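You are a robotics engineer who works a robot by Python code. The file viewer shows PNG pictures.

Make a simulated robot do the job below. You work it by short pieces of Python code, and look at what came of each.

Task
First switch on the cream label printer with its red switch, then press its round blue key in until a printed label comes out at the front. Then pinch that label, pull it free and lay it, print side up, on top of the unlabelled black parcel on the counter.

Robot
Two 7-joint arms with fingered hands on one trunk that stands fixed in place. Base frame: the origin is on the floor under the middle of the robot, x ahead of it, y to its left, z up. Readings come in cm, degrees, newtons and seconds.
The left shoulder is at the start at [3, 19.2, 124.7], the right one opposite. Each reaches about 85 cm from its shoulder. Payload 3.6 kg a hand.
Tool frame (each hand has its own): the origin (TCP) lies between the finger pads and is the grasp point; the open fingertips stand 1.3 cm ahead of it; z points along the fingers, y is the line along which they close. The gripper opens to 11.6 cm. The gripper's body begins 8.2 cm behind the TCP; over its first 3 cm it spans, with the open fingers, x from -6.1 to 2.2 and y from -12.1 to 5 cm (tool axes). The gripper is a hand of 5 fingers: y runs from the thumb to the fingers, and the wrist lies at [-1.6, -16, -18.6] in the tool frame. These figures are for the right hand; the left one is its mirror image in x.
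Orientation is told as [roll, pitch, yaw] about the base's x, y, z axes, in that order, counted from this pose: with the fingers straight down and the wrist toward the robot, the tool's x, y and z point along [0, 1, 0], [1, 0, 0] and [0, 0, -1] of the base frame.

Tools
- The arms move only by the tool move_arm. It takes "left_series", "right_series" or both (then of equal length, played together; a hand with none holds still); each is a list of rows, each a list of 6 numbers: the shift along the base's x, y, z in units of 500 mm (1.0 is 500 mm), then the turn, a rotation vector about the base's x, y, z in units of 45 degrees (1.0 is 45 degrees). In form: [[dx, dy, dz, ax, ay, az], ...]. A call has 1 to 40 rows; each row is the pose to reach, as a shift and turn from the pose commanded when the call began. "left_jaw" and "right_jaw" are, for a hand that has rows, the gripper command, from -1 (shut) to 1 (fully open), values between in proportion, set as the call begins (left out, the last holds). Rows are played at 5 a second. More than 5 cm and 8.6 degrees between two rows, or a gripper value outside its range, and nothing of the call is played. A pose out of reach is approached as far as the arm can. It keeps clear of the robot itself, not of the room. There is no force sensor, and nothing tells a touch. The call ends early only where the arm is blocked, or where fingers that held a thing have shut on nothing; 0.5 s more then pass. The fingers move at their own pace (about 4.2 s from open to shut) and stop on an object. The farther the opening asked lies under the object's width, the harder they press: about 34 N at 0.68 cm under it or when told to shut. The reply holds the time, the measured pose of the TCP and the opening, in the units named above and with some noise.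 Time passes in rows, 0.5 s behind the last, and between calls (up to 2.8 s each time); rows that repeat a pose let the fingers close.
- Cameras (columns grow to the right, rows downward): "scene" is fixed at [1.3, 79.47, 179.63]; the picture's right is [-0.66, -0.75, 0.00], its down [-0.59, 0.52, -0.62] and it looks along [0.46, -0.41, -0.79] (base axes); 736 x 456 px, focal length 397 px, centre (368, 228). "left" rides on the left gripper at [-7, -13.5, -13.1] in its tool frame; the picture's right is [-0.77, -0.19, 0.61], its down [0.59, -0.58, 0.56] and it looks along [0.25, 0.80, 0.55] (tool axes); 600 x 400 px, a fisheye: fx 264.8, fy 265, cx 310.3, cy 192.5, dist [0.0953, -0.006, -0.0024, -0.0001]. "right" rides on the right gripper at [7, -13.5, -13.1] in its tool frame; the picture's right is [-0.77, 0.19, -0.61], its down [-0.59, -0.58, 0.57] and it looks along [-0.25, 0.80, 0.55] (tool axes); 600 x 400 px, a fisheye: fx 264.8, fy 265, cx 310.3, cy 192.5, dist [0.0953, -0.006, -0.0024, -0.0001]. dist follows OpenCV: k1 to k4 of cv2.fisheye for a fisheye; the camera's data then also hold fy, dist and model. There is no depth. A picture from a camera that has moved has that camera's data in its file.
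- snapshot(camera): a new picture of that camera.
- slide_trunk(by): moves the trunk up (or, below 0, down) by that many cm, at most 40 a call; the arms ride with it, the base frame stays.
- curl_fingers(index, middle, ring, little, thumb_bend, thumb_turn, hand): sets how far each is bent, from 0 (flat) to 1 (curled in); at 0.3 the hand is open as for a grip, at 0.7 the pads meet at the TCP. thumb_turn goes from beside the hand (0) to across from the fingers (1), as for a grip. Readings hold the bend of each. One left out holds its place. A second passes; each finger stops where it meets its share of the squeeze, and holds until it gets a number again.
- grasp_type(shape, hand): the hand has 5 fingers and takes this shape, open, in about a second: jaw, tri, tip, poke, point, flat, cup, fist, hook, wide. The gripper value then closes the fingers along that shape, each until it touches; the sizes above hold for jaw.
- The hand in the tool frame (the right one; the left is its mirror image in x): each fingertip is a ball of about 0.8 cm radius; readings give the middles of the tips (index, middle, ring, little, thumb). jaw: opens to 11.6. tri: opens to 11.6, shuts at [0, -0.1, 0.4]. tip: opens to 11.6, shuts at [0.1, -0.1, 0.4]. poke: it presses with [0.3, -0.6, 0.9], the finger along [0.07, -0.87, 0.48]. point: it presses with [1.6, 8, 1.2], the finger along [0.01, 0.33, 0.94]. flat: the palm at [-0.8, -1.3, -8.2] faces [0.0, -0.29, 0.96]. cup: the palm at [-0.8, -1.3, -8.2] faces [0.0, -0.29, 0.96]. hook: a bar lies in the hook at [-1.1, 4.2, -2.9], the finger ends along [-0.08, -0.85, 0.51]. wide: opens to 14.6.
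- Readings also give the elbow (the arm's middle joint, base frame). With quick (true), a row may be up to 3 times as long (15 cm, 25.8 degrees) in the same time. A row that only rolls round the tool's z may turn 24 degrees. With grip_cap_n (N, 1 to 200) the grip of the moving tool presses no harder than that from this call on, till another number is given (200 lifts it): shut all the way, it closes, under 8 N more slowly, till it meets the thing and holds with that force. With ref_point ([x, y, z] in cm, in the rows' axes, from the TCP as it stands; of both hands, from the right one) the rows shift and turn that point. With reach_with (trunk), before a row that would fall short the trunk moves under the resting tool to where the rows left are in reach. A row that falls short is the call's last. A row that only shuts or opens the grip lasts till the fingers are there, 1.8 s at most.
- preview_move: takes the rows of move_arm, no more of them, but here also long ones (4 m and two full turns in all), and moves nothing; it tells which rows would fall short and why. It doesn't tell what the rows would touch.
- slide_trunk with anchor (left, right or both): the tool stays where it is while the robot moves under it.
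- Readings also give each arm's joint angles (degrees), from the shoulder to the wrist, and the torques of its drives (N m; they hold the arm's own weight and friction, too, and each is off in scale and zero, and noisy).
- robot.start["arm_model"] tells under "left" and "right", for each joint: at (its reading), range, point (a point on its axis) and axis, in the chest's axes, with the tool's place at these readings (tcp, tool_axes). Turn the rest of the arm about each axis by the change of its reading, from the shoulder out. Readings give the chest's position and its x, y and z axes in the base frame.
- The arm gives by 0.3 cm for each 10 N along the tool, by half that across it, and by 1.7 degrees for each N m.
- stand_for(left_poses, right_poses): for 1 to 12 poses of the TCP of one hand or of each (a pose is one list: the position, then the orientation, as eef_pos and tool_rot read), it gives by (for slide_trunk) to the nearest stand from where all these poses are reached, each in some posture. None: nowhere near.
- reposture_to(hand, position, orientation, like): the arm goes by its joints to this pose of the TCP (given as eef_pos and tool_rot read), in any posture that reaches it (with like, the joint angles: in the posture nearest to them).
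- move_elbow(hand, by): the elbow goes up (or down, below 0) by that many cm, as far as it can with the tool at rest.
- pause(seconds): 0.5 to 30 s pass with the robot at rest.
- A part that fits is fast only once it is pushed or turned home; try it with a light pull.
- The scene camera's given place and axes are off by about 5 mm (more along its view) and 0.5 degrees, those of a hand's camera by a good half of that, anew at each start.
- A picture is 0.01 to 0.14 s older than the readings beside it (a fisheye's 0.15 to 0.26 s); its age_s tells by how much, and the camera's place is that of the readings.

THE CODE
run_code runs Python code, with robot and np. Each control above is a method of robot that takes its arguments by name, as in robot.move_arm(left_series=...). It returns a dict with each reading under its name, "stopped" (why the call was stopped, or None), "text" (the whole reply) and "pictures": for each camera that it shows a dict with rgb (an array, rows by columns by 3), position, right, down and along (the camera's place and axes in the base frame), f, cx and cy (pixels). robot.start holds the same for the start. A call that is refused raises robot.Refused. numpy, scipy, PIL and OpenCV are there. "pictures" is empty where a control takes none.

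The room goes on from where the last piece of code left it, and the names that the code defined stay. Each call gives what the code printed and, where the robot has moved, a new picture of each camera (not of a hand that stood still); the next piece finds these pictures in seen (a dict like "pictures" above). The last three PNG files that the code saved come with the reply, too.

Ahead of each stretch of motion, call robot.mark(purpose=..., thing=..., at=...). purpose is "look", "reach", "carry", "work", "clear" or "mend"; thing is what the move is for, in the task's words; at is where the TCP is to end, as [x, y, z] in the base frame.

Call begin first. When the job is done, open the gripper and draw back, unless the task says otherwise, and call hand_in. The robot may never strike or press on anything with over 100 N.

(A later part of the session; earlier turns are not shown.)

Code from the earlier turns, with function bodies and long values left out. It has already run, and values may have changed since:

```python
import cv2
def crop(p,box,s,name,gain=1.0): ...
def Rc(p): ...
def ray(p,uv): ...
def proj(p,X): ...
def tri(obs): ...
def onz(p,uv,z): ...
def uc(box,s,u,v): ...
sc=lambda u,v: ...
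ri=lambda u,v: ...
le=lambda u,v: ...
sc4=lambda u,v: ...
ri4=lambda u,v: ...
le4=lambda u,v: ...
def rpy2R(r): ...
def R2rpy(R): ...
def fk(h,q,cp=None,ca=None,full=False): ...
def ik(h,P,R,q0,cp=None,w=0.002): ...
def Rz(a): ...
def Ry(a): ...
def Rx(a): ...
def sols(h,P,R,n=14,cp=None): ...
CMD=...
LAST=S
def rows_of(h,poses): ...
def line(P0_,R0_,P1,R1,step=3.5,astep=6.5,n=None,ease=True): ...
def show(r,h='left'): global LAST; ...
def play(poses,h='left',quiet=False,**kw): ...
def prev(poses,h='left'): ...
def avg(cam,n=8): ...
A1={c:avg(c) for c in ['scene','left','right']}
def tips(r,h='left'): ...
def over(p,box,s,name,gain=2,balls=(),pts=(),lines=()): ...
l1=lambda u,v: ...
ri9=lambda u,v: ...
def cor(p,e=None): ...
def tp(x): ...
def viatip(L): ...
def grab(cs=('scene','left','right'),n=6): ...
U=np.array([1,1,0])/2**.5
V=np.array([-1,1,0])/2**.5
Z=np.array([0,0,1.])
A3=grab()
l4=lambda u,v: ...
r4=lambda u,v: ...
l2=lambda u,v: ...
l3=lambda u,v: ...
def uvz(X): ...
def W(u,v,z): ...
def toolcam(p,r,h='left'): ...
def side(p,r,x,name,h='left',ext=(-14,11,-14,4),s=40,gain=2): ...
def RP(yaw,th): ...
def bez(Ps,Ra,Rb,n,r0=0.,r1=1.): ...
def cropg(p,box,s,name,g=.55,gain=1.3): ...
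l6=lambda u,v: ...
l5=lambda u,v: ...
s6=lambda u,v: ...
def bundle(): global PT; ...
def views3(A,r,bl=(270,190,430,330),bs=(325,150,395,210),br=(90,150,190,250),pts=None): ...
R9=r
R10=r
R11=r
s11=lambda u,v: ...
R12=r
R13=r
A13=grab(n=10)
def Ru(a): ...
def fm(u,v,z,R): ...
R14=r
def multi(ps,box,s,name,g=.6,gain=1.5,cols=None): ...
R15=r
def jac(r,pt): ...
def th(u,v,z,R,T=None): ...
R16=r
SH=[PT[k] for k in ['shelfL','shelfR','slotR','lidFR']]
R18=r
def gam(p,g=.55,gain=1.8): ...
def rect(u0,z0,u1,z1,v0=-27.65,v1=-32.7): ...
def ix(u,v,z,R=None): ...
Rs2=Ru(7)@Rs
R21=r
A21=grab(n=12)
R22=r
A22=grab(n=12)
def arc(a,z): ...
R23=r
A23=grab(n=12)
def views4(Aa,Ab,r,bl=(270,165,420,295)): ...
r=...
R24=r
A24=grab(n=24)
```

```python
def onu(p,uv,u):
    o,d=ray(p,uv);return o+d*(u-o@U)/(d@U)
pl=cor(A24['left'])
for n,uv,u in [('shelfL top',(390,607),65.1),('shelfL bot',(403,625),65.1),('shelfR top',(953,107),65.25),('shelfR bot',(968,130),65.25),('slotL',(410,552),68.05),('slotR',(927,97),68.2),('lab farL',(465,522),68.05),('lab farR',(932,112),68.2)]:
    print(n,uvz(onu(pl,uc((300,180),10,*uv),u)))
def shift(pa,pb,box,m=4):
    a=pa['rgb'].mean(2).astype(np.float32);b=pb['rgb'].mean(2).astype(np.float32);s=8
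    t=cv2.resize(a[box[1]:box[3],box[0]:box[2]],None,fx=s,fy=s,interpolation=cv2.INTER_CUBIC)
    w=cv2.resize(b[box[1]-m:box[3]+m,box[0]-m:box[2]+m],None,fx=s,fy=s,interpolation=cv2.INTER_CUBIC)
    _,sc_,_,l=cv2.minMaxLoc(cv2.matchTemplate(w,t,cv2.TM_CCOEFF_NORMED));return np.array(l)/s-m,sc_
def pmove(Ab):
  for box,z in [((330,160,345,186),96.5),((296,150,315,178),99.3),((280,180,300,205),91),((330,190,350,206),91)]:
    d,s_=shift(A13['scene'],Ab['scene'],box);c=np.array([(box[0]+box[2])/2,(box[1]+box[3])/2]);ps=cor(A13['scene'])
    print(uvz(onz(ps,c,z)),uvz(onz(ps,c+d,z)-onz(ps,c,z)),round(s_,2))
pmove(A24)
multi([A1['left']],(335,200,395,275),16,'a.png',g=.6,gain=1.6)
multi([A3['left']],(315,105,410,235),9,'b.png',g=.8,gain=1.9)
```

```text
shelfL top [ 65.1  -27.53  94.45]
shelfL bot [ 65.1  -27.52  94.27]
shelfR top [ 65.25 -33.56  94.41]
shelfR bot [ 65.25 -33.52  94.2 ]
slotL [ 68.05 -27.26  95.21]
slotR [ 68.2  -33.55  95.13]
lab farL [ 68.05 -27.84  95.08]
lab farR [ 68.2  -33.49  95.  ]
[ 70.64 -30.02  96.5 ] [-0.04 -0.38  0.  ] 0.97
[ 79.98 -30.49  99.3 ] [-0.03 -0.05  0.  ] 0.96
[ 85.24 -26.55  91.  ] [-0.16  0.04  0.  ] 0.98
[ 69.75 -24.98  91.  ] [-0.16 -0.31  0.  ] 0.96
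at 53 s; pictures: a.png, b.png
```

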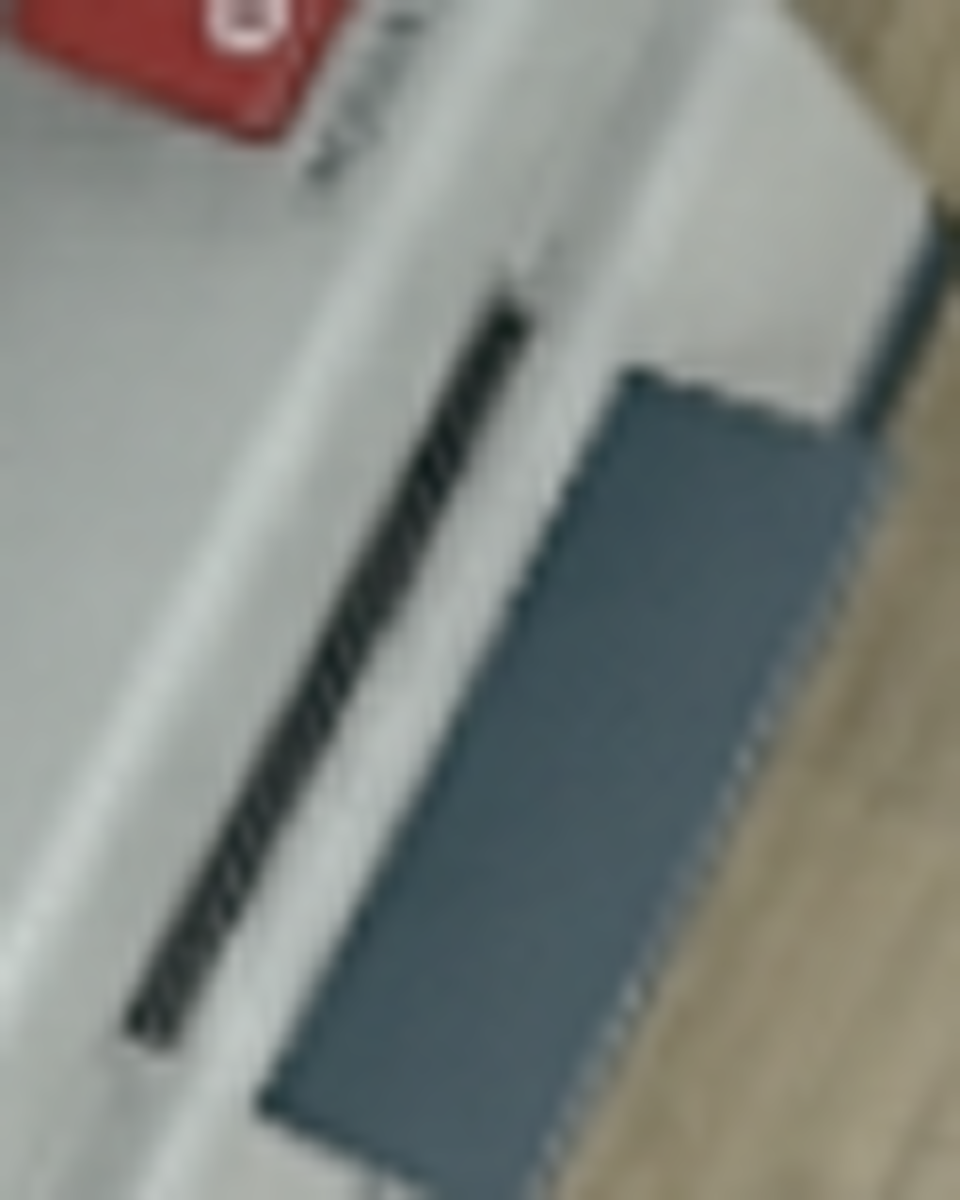

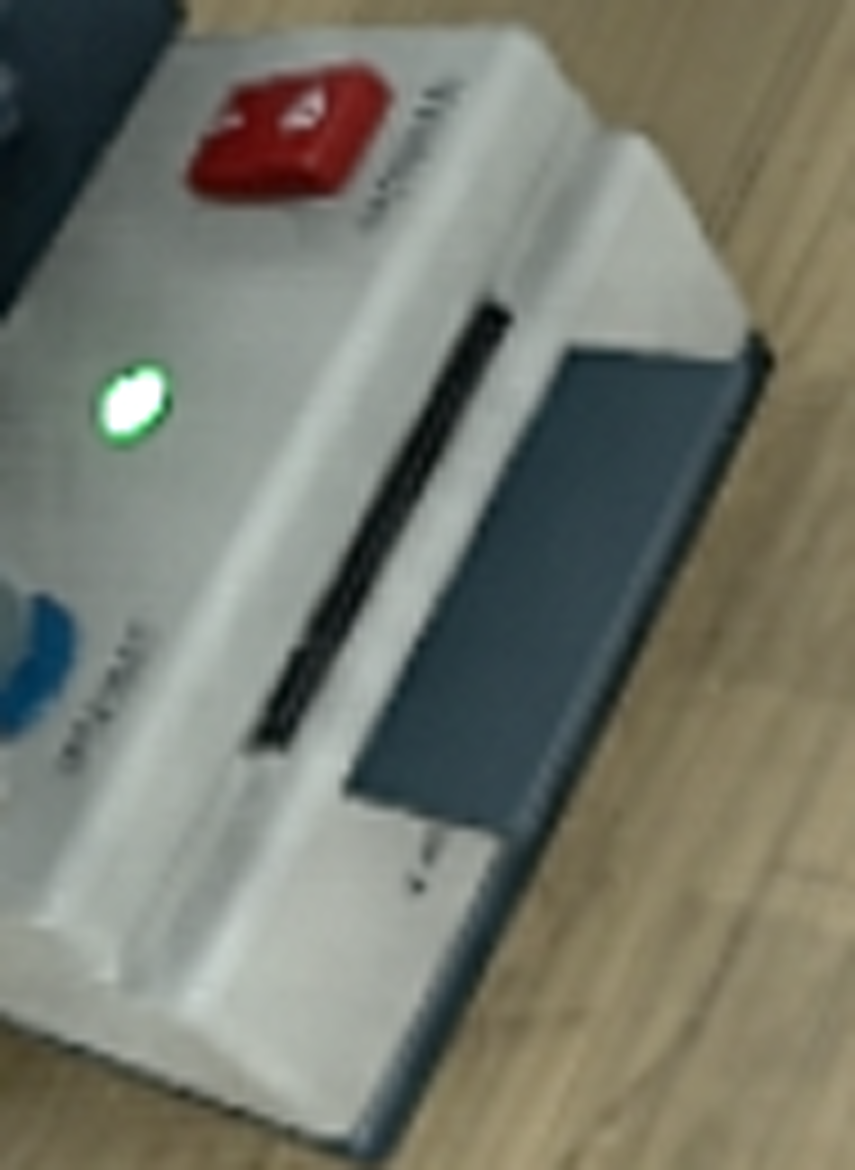

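```python
IX=np.array(LAST['left_fingertips'][0])
robot.mark(purpose='mend',thing='printed label',at=ix(66.6,-30.5,94.85,Rs2)[0].tolist())
r=play([ix(*a,Rs2) for a in [(64.3,-27.65,96.55),(64.9,-27.6,96.35),(65.6,-27.55,96.0),(66.15,-27.5,95.6),(66.45,-27.5,95.2),(66.55,-27.5,94.97),(66.57,-27.52,94.87),(66.57,-27.55,94.84)]])
def fkt(r,i=0):
    p,T=fk('left',r['left_joint angles'],r['chest position'],r['chest axes']);return uvz(p+T@r['left_fingertips'][i])
print([uvz(t) for t in tips(r)[[0,1,4]]],fkt(r))
R25=r;A25=grab(n=16)
SH=[W(65.08,-27.5,94.09),W(65.23,-33.42,94.09),W(68.15,-33.4,94.72),W(68.0,-27.48,94.72)]
def views4(Aa,Ab,r,bl=(270,165,420,295),br=(140,120,210,180)):
    over(gam(Ab['left'],.5,2.0),bl,8,'a.png',gain=1,pts=SH,balls=tips(r)[[0,4]])
    multi([Aa['right'],Ab['right']],br,10,'c.png',gain=1.5)
    multi([Aa['scene'],Ab['scene']],(338,158,373,195),18,'b.png',cols=2)
views4(A24,A25,r)
```

```text
stopped None t 54.9
  eef_pos [64.76, 27.49, 93.55]
  tool_rot [11.9, -54.4, 35.1]
  gripper_width 2.28
  bend [0.62, 0.63, 0.95, 0.96, 0.62, 1.0]
  fingertips [[-0.95, 1.9, 0.4], [1.0, 1.93, 0.5], [2.48, -2.65, -5.23], [3.72, -2.88, -5.99], [-0.02, -2.04, 0.47]]
  joint angles [43.4, 37.2, -48.7, 96.2, -52.9, -96.5, 80.2]
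  joint torques [8.86, 3.07, 5.37, 5.16, -1.67, -0.09, -0.18]
  elbow [27.19, 33.4, 92.6]
  cmd [64.67 27.38 93.63] [ 12.08 -54.39  35.13] chest [4.29, -0.01, 112.51]
[array([ 66.64, -27.46,  94.75]), array([ 66.75, -25.52,  94.95]), array([ 64.45, -26.14,  91.62])] [ 66.44 -27.5   94.74]
at 55 s; pictures: scene, left, a.png, c.png, b.png
```

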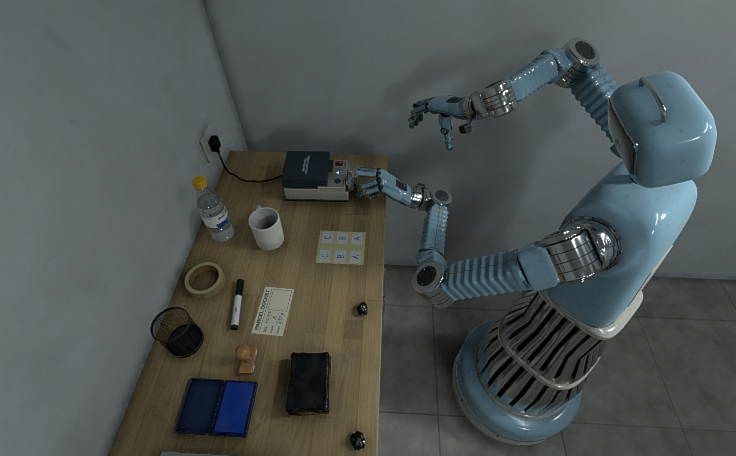

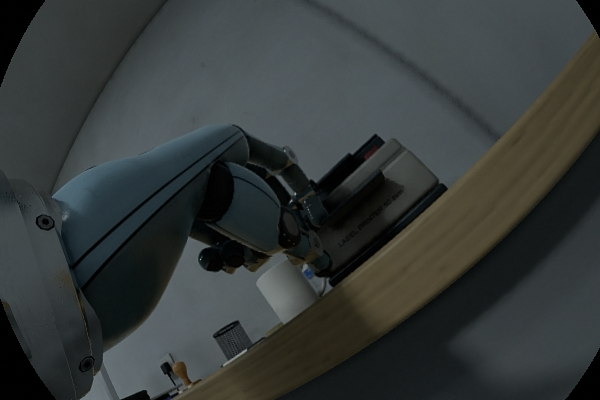

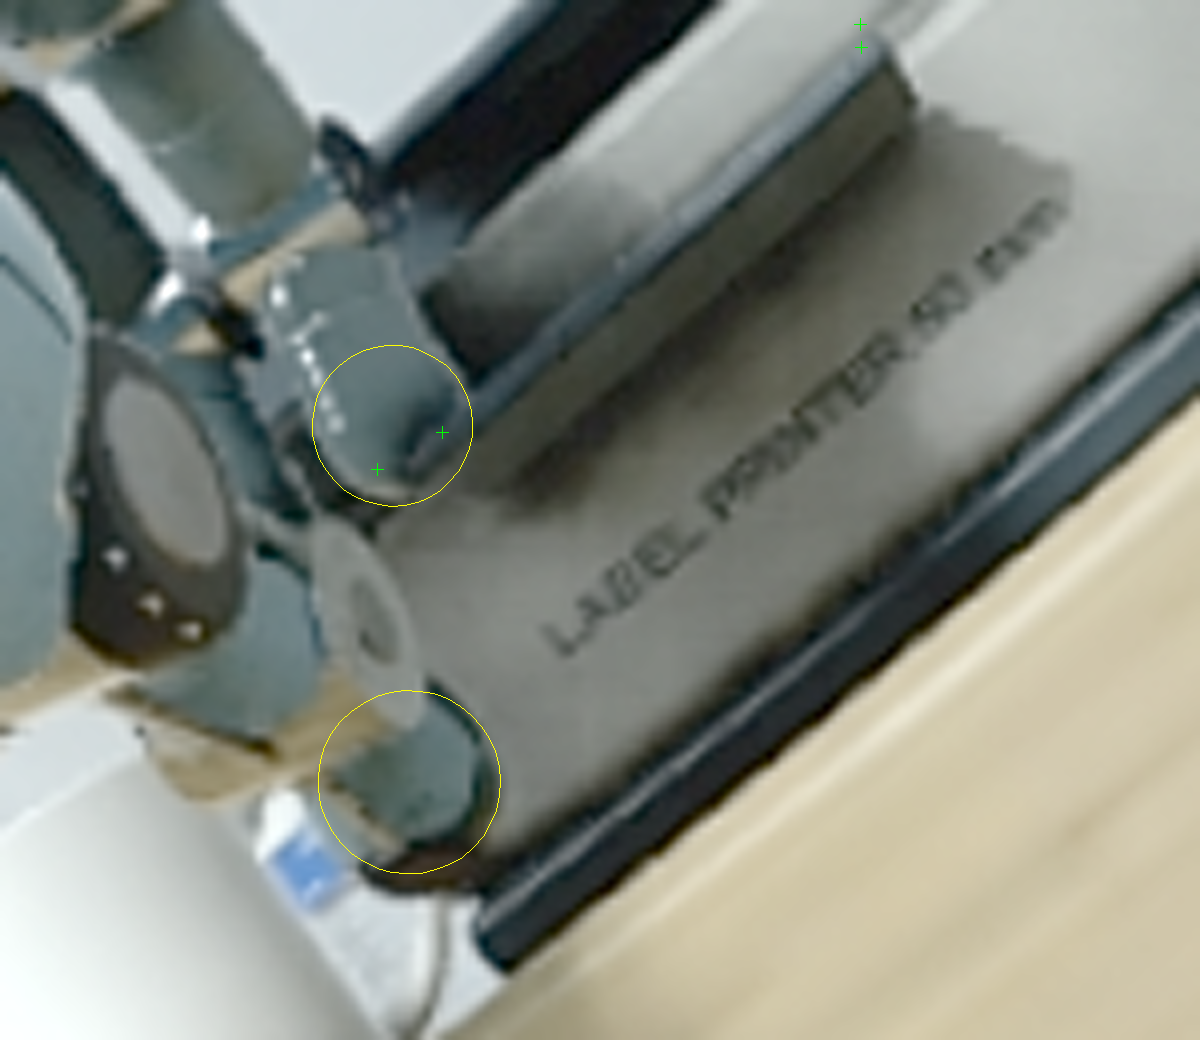

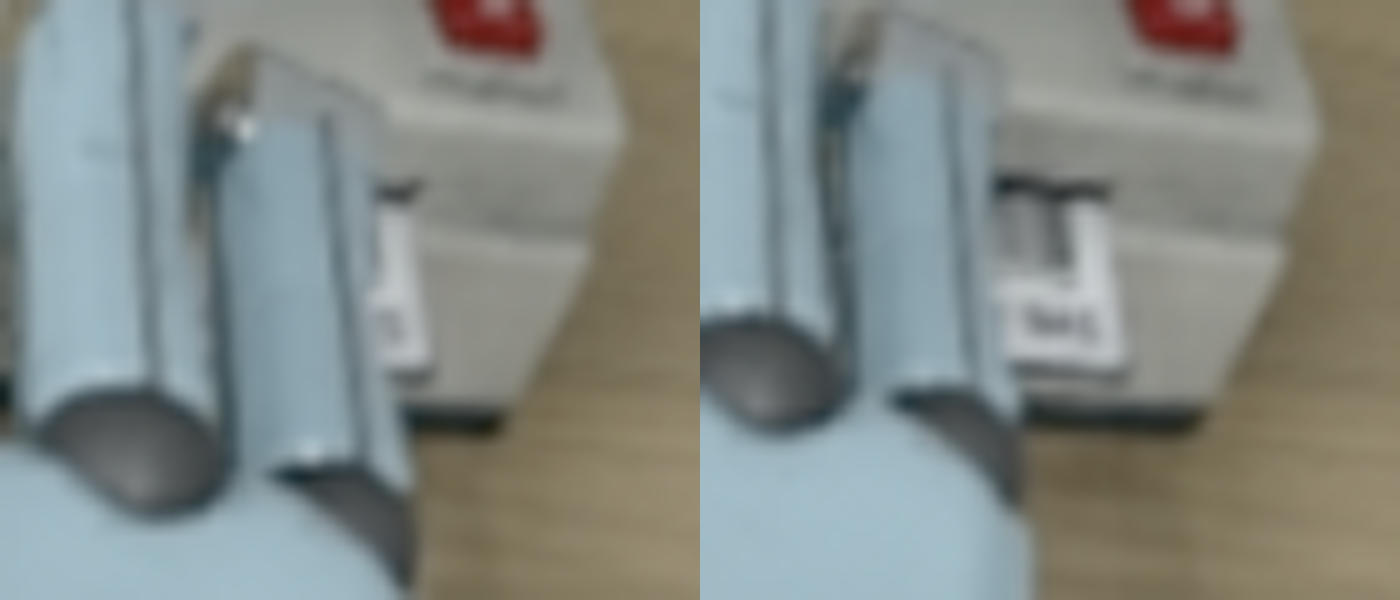

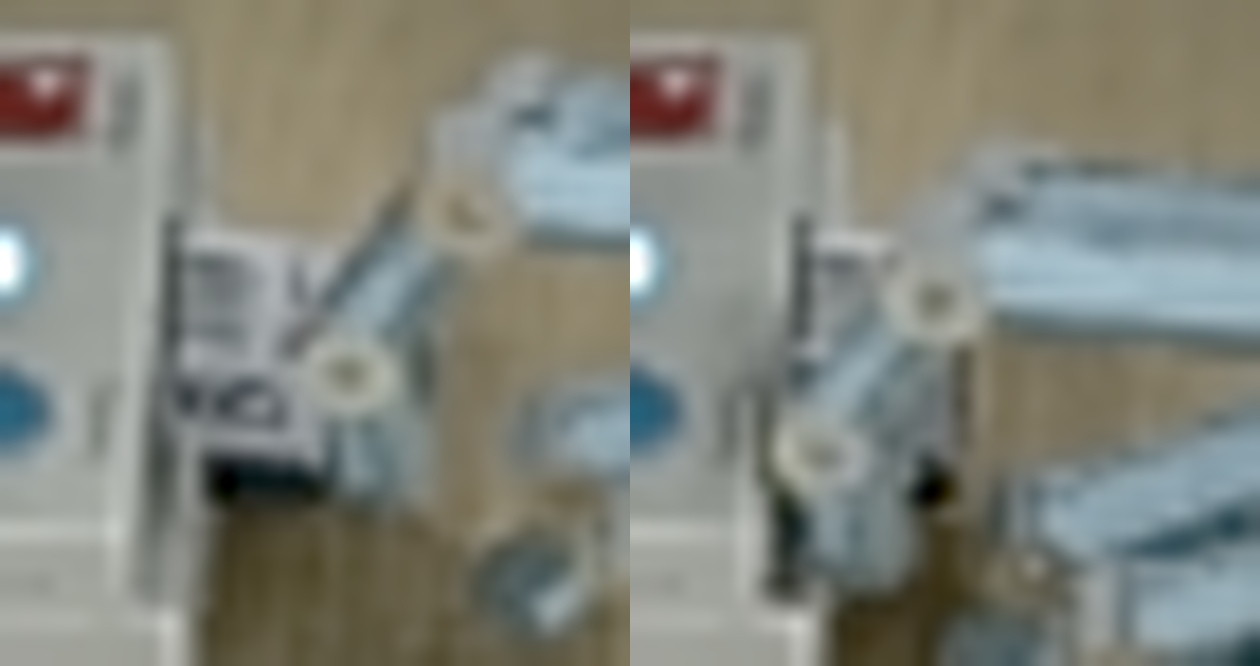

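```python
r=play([ix(*a,Rs2) for a in [(66.57,-27.58,94.96),(66.57,-27.7,95.0),(66.57,-27.9,95.0),(66.57,-28.1,95.0),(66.57,-28.3,95.0)]])
print([uvz(t) for t in tips(r)[[0,1,4]]],fkt(r))
R26=r;A26=grab(n=16);pmove(A26)
views4(A25,A26,r)
```

```text
stopped None t 56.4
  eef_pos [65.25, 26.84, 93.89]
  tool_rot [11.8, -54.5, 35.1]
  gripper_width 2.22
  bend [0.63, 0.63, 0.95, 0.96, 0.62, 1.0]
  fingertips [[-0.89, 1.83, 0.37], [1.0, 1.93, 0.5], [2.48, -2.65, -5.23], [3.72, -2.88, -5.99], [-0.02, -2.04, 0.47]]
  joint angles [44.3, 36.1, -48.7, 94.9, -52.9, -96.3, 79.9]
  joint torques [9.31, 2.66, 5.06, 4.93, -1.7, 0.43, -0.04]
  elbow [27.67, 32.66, 92.79]
  cmd [65.2  26.85 93.79] [ 12.08 -54.39  35.13] chest [4.26, -0.0, 112.51]
[array([ 66.46, -28.2 ,  95.06]), array([ 66.64, -26.33,  95.3 ]), array([ 64.34, -26.95,  91.96])] [ 66.32 -28.17  94.83]
[ 70.64 -30.02  96.5 ] [-0.   -0.37  0.  ] 0.91
[ 79.98 -30.49  99.3 ] [-0.03 -0.05  0.  ] 0.96
[ 85.24 -26.55  91.  ] [-0.16  0.04  0.  ] 0.98
[ 69.75 -24.98  91.  ] [-0.12 -0.31  0.  ] 0.94
at 56 s; pictures: scene, left, a.png, c.png, b.png
```

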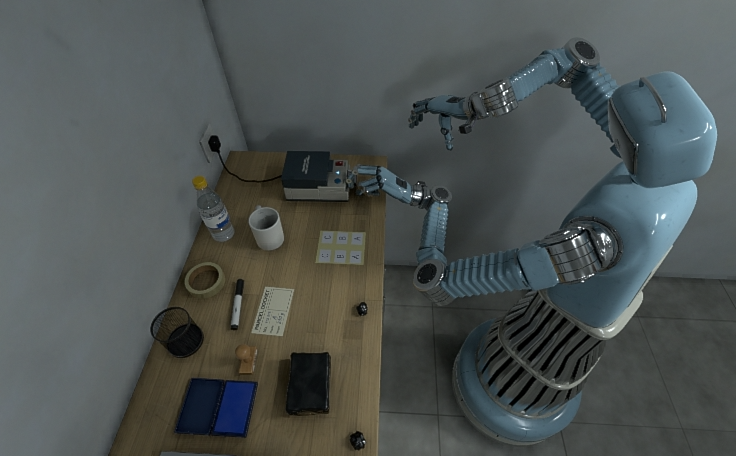

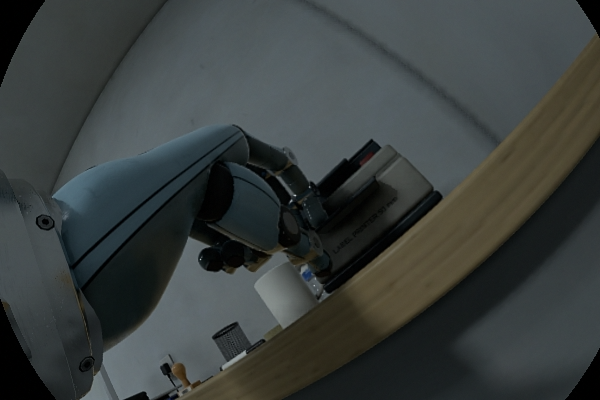

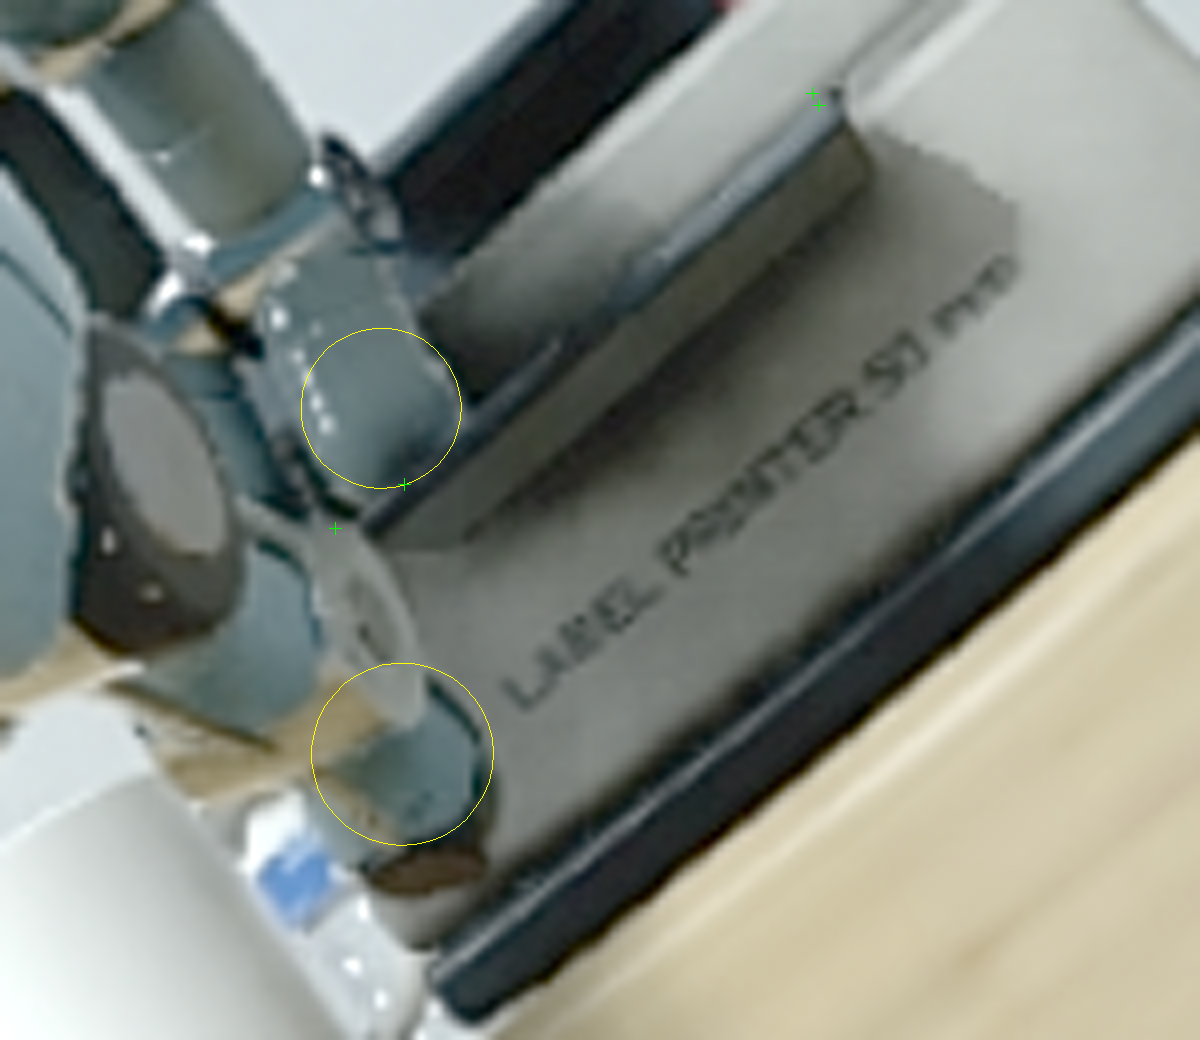

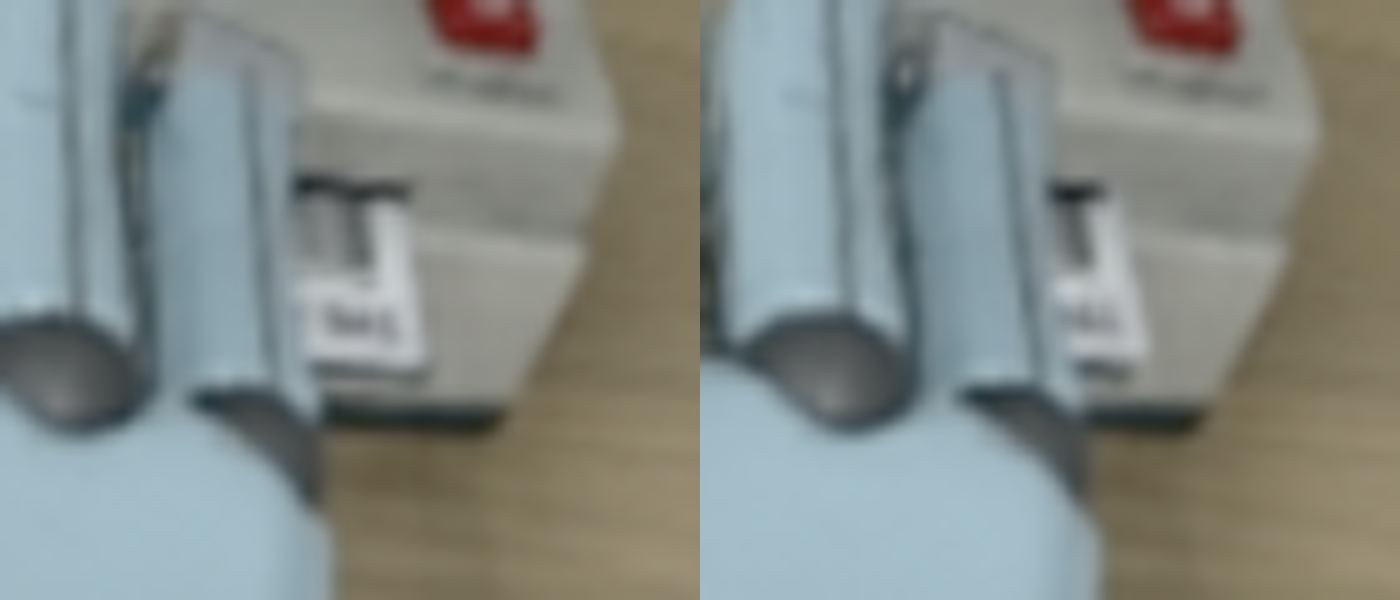

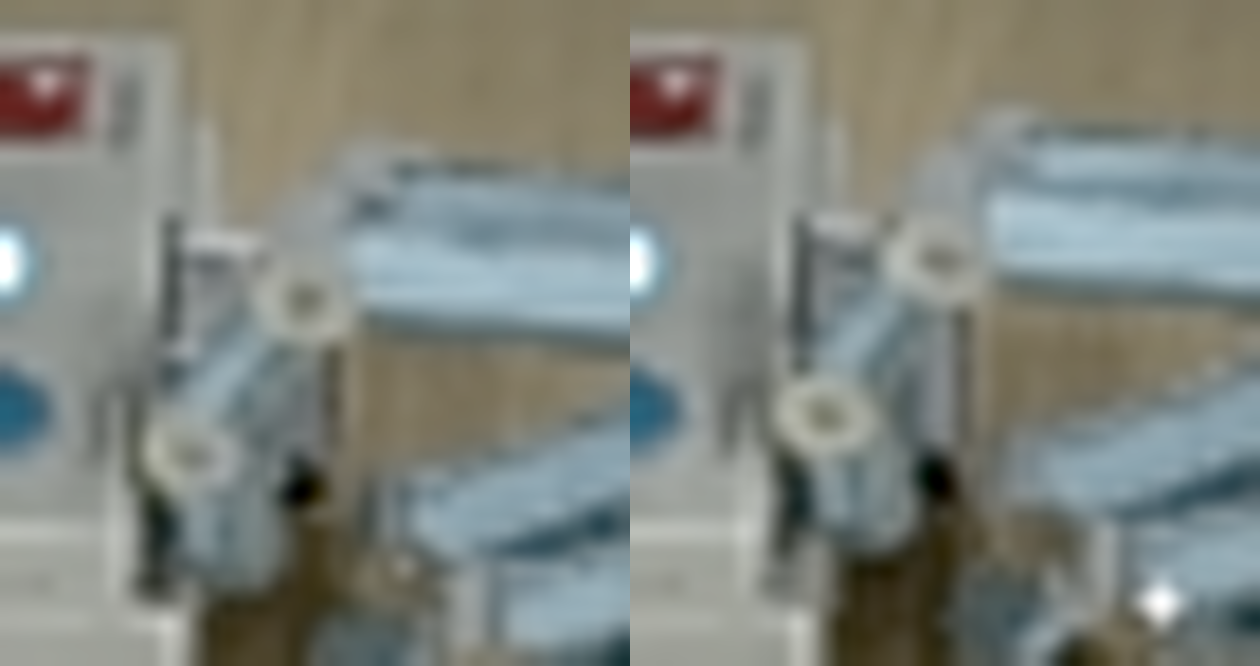

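```python
r=play([ix(*a,Rs2) for a in [(66.62,-28.5,95.02),(66.66,-28.7,95.02),(66.68,-28.9,95.02),(66.68,-29.1,95.02)]])
print([uvz(t) for t in tips(r)[[0,1,4]]],fkt(r))
R27=r;A27=grab(n=16);pmove(A27)
views4(A26,A27,r)
```

```text
stopped None t 57.6
  eef_pos [65.7, 26.41, 93.75]
  tool_rot [11.7, -54.5, 35.5]
  gripper_width 2.21
  bend [0.63, 0.63, 0.95, 0.96, 0.67, 1.0]
  fingertips [[-0.84, 1.9, 0.5], [1.0, 1.93, 0.5], [2.48, -2.65, -5.23], [3.72, -2.88, -5.99], [-0.02, -2.04, 0.47]]
  joint angles [45.3, 34.9, -48.7, 93.1, -53.0, -96.1, 80.0]
  joint torques [10.31, 2.68, 5.24, 5.64, -1.77, 1.41, 0.06]
  elbow [28.26, 32.12, 92.54]
  cmd [65.84 26.37 93.81] [ 12.08 -54.39  35.13] chest [4.23, 0.02, 112.51]
[array([ 66.63, -28.76,  94.91]), array([ 66.65, -26.94,  95.15]), array([ 64.35, -27.57,  91.82])] [ 66.53 -28.85  94.93]
[ 70.64 -30.02  96.5 ] [-0.02 -0.91  0.  ] 0.9
[ 79.98 -30.49  99.3 ] [-0.01 -0.16  0.  ] 0.87
[ 85.24 -26.55  91.  ] [-0.31 -0.01  0.  ] 0.92
[ 69.75 -24.98  91.  ] [-0.3  -0.88  0.  ] 0.93
at 58 s; pictures: scene, left, a.png, c.png, b.png
```

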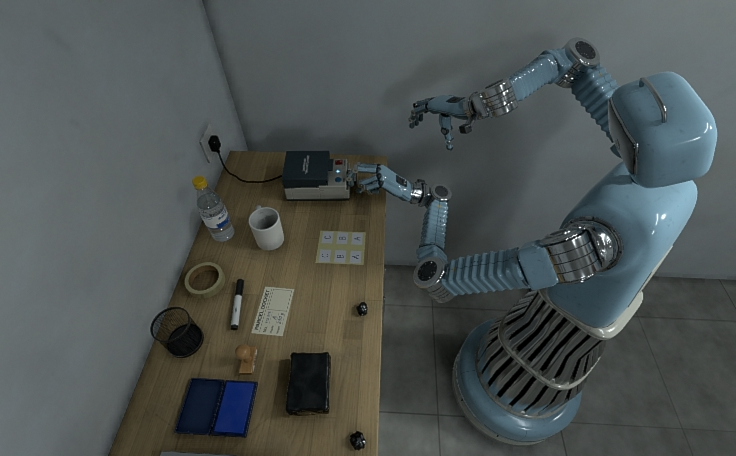

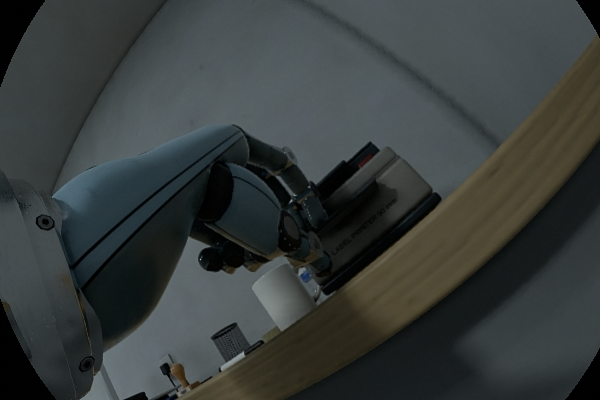

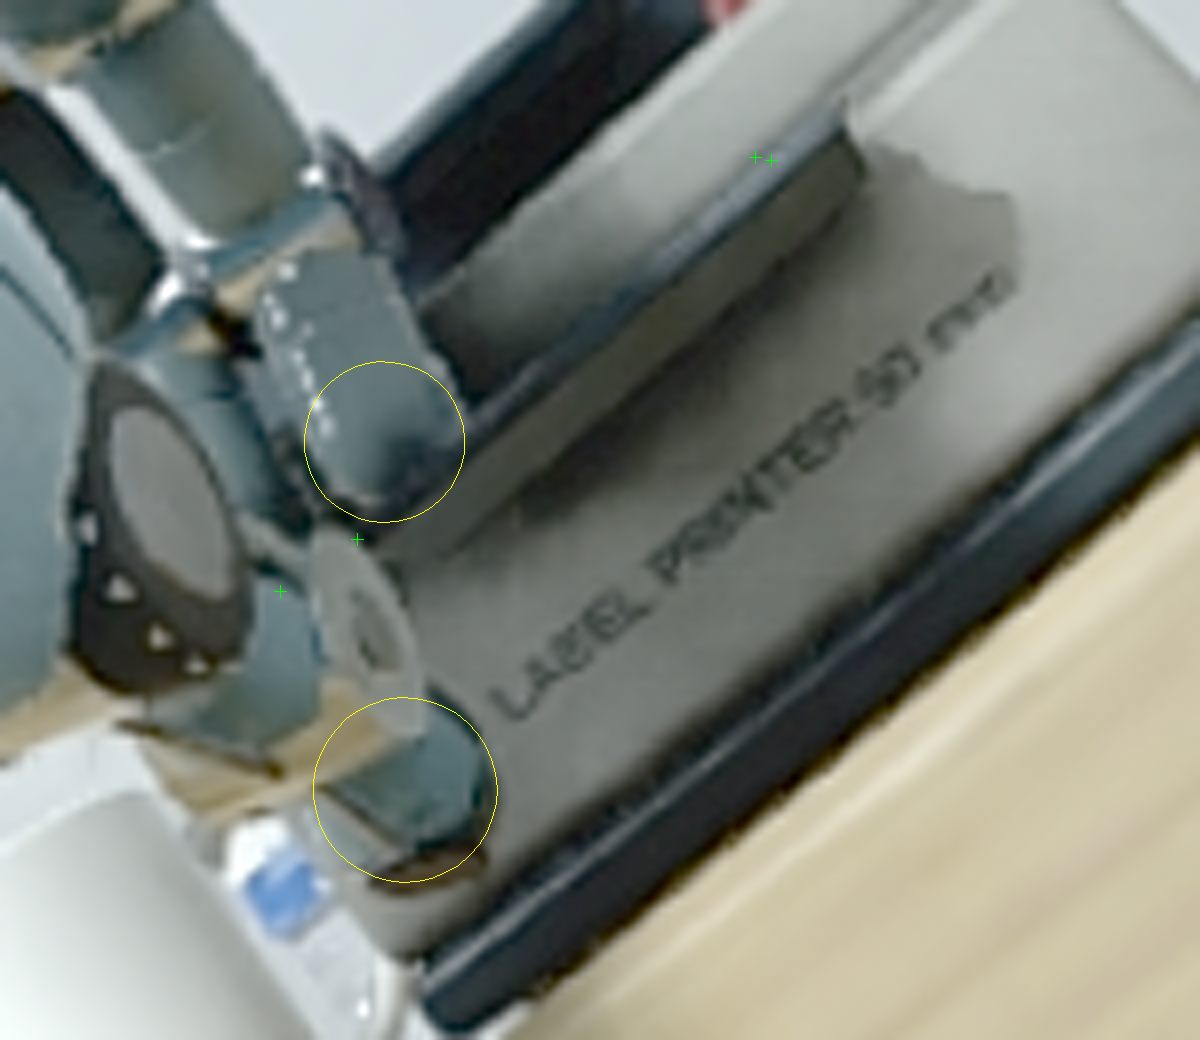

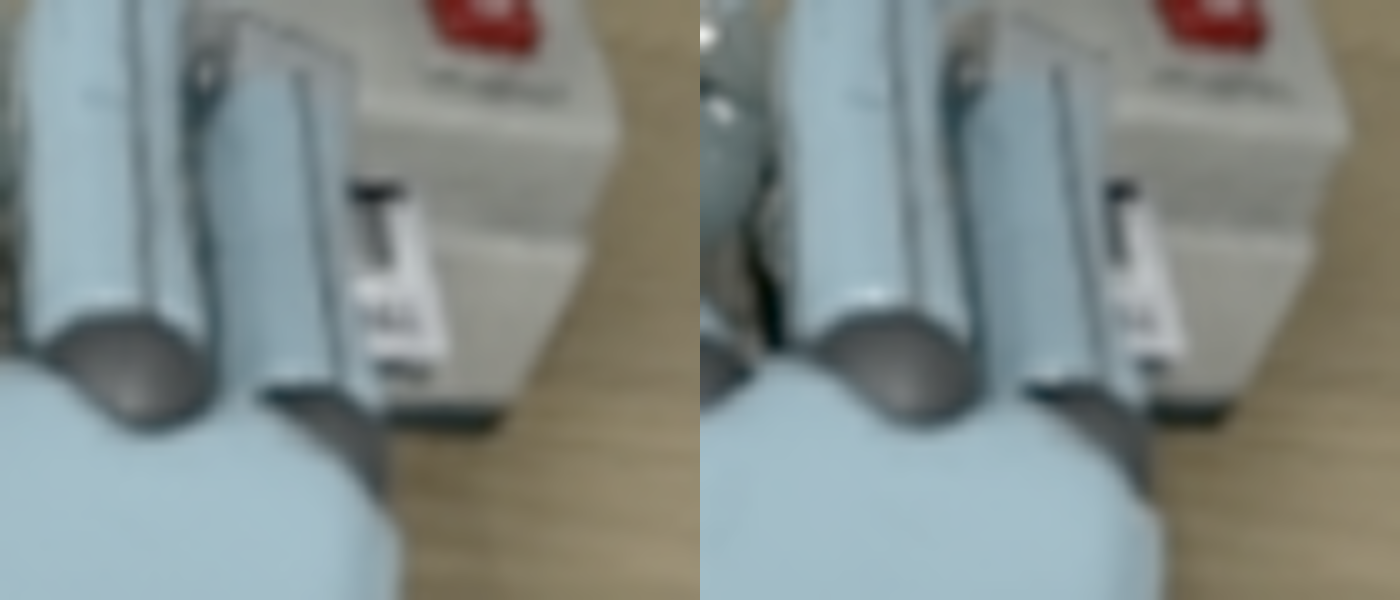

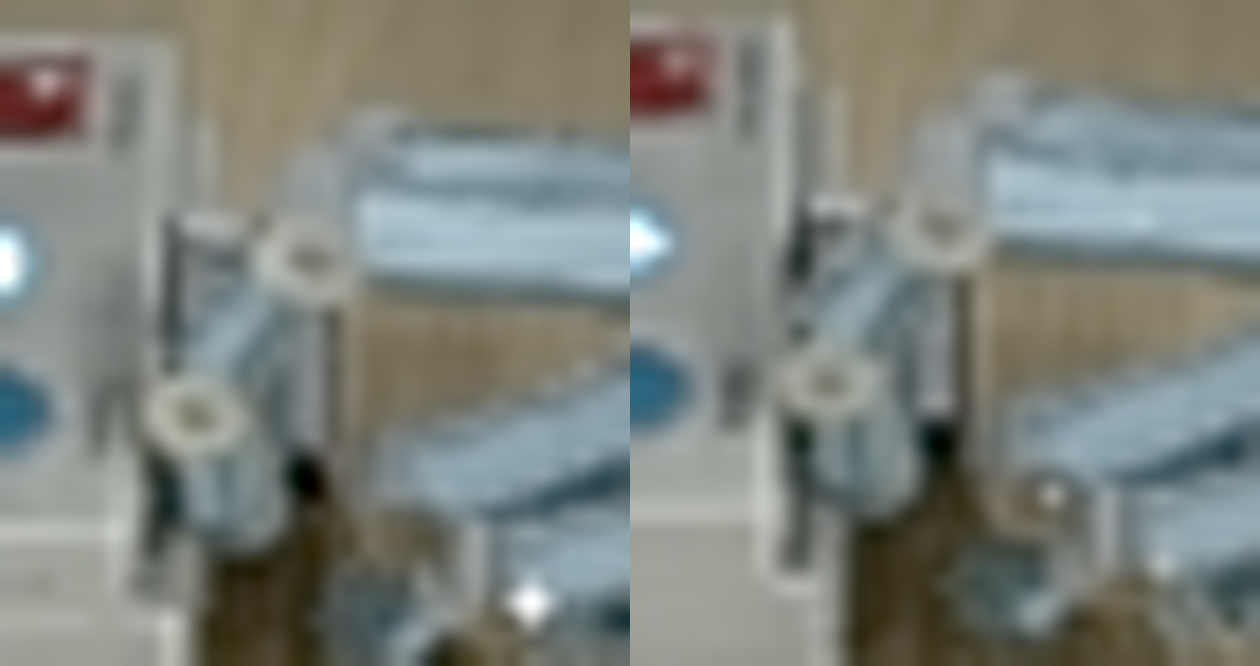

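```python
Rq=Ru(-4)@RP(48,15)
Pc=CMD['left'][0].copy();Pe=W(62.6,-29.5,95.3)
robot.mark(purpose='mend',thing='printed label',at=W(66.1,-34.8,94.8).tolist())
p1=Pc+V*.45+Z*.15;p2=Pc+V*.6+Z*.6-U*.3
path=[(p1,Rs2),(p2,Rs2)]+bez([p2,p2-U*2+Z*.5,Pe+V*1.0,Pe],Rs2,Rq,8,r0=.2)
path.append(path[-1])
r=play(path,left_jaw=-0.72)
print([uvz(t) for t in tips(r)[[0,1,4]]],fkt(r))
R28=r;A28=grab(n=20);pmove(A28)
SH=[W(64.97,-28.25,94.09),W(65.32,-34.16,94.09),W(68.22,-34.05,94.72),W(67.88,-28.13,94.72)]
views4(A27,A28,r,bl=(290,170,440,300))
```

```text
stopped None t 60.2
  eef_pos [65.06, 23.36, 95.22]
  tool_rot [-14.6, -74.3, 62.0]
  gripper_width 1.5
  bend [0.64, 0.65, 0.95, 0.96, 0.65, 1.0]
  fingertips [[-0.88, 1.62, 0.54], [0.98, 1.66, 0.52], [2.64, -2.76, -5.08], [3.72, -2.88, -5.99], [0.04, -1.71, 0.46]]
  joint angles [46.9, 25.0, -52.3, 73.5, -75.9, -101.3, 97.7]
  joint torques [9.96, 2.08, 4.56, 5.17, -1.98, -0.17, -0.09]
  elbow [28.86, 26.63, 91.1]
  cmd [65.12 23.41 95.3 ] [-14.9  -74.29  62.38] chest [4.28, -0.01, 112.54]
[array([ 63.51, -30.22,  96.7 ]), array([ 63.4 , -28.36,  96.62]), array([ 62.52, -29.57,  93.45])] [ 63.42 -30.24  96.68]
[ 70.64 -30.02  96.5 ] [-0.02 -0.91  0.  ] 0.95
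[ 79.98 -30.49  99.3 ] [-0.01 -0.16  0.  ] 0.87
[ 85.24 -26.55  91.  ] [-0.3  -0.07  0.  ] 0.92
[ 69.75 -24.98  91.  ] [-0.44 -0.94  0.  ] 0.96
at 60 s; pictures: scene, left, a.png, c.png, b.png
```

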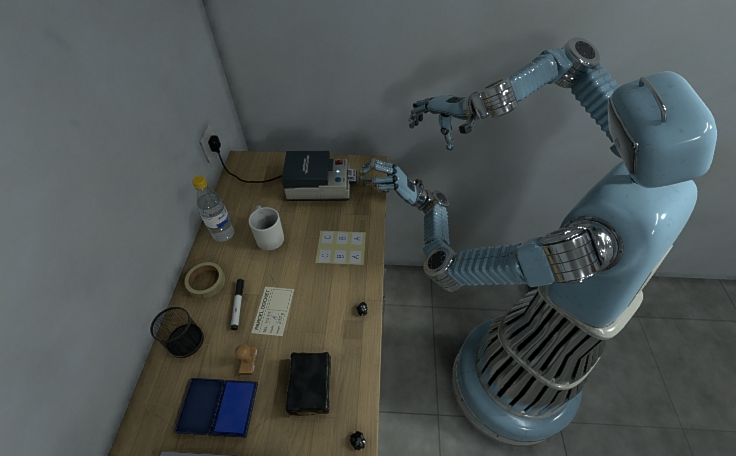

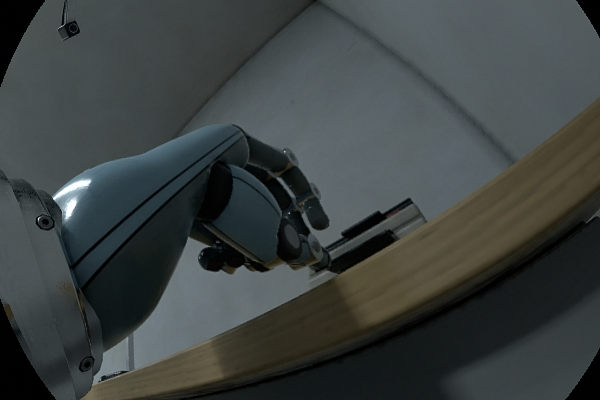

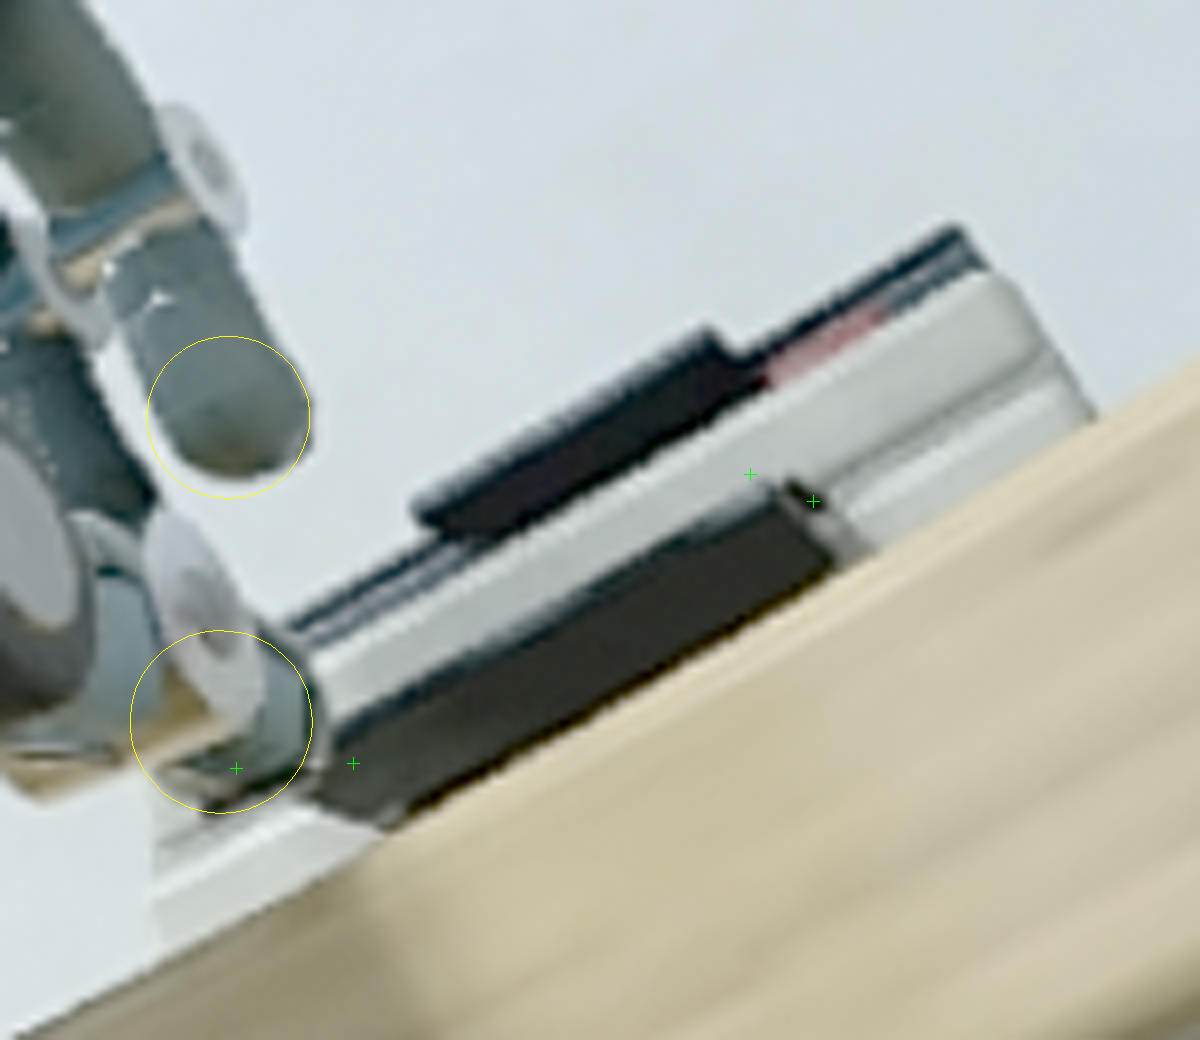

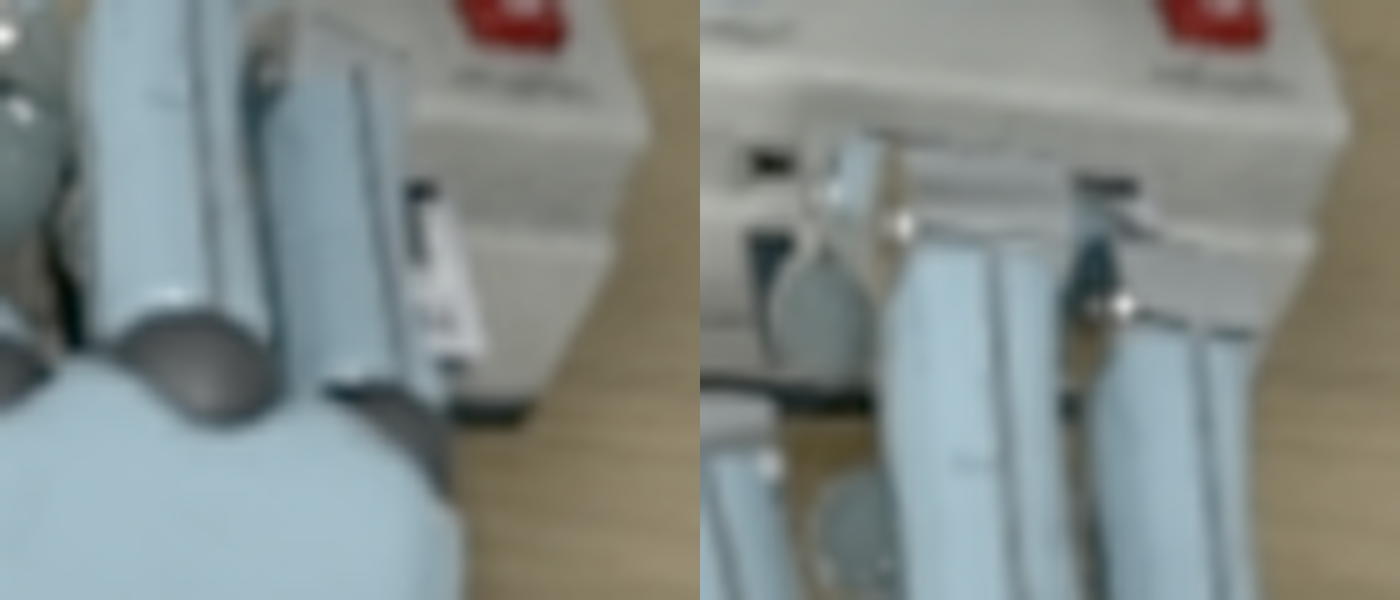

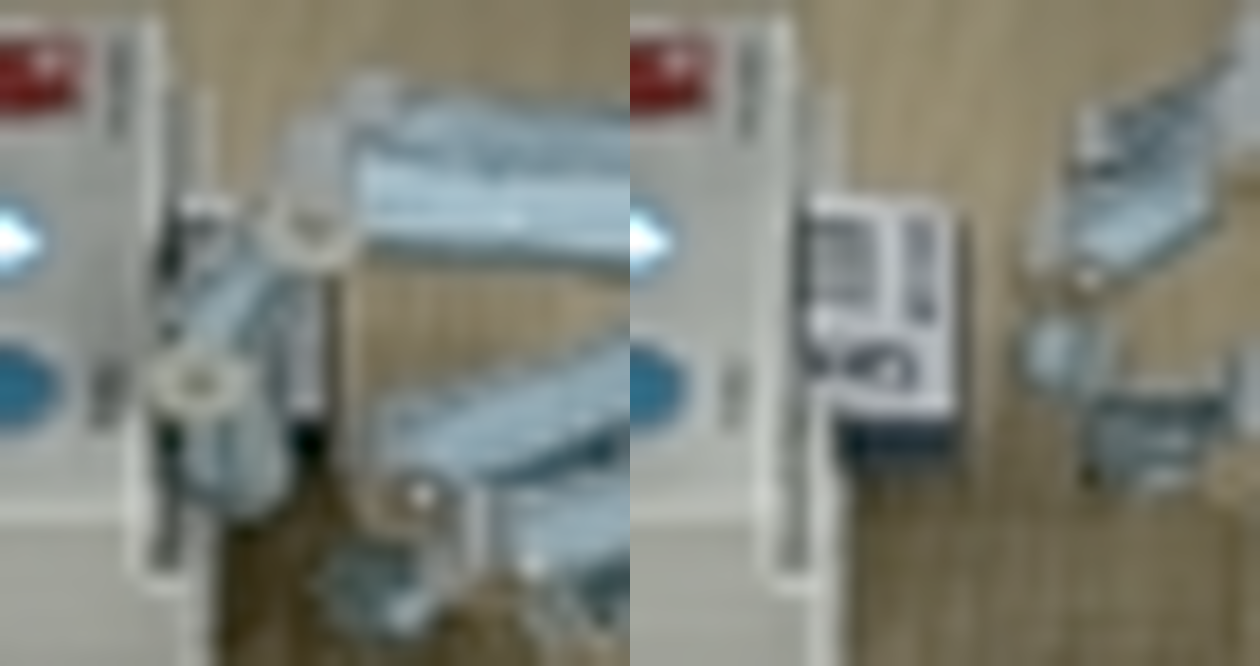

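```python
Rq=Ru(-6)@RP(48.4,15)
Pc,Rc0=CMD['left'];Pe=W(66.05,-35.0,94.42)
path=bez([Pc,W(62.4,-33,94.8),W(63,-35.3,94.4),Pe],Rc0,Rq,10)
path.append(path[-1])
r=play(path,grip_cap_n=12)
print([uvz(t) for t in tips(r)[[0,1,4]]],fkt(r,4))
R29=r;A29=grab(n=20)
views4(A28,A29,r,bl=(250,170,400,300))
```

```text
stopped None t 62.7
  eef_pos [71.44, 22.07, 94.38]
  tool_rot [-21.3, -73.5, 68.8]
  gripper_width 1.5
  bend [0.64, 0.65, 0.95, 0.96, 0.65, 1.0]
  fingertips [[-0.88, 1.62, 0.54], [0.98, 1.66, 0.52], [2.64, -2.76, -5.08], [3.72, -2.88, -5.99], [0.04, -1.71, 0.46]]
  joint angles [57.5, 13.7, -49.9, 43.8, -74.0, -96.0, 112.4]
  joint torques [11.38, 2.35, 3.23, 5.3, -1.91, -0.35, -0.16]
  elbow [32.49, 19.67, 93.68]
  cmd [71.45 21.96 94.42] [-21.61 -73.54  69.22] chest [4.29, -0.01, 112.54]
[array([ 67.11, -35.58,  95.88]), array([ 67.  , -33.73,  95.73]), array([ 66.12, -35.05,  92.61])] [ 66.   -35.12  92.57]
at 63 s; pictures: scene, left, a.png, c.png, b.png
```

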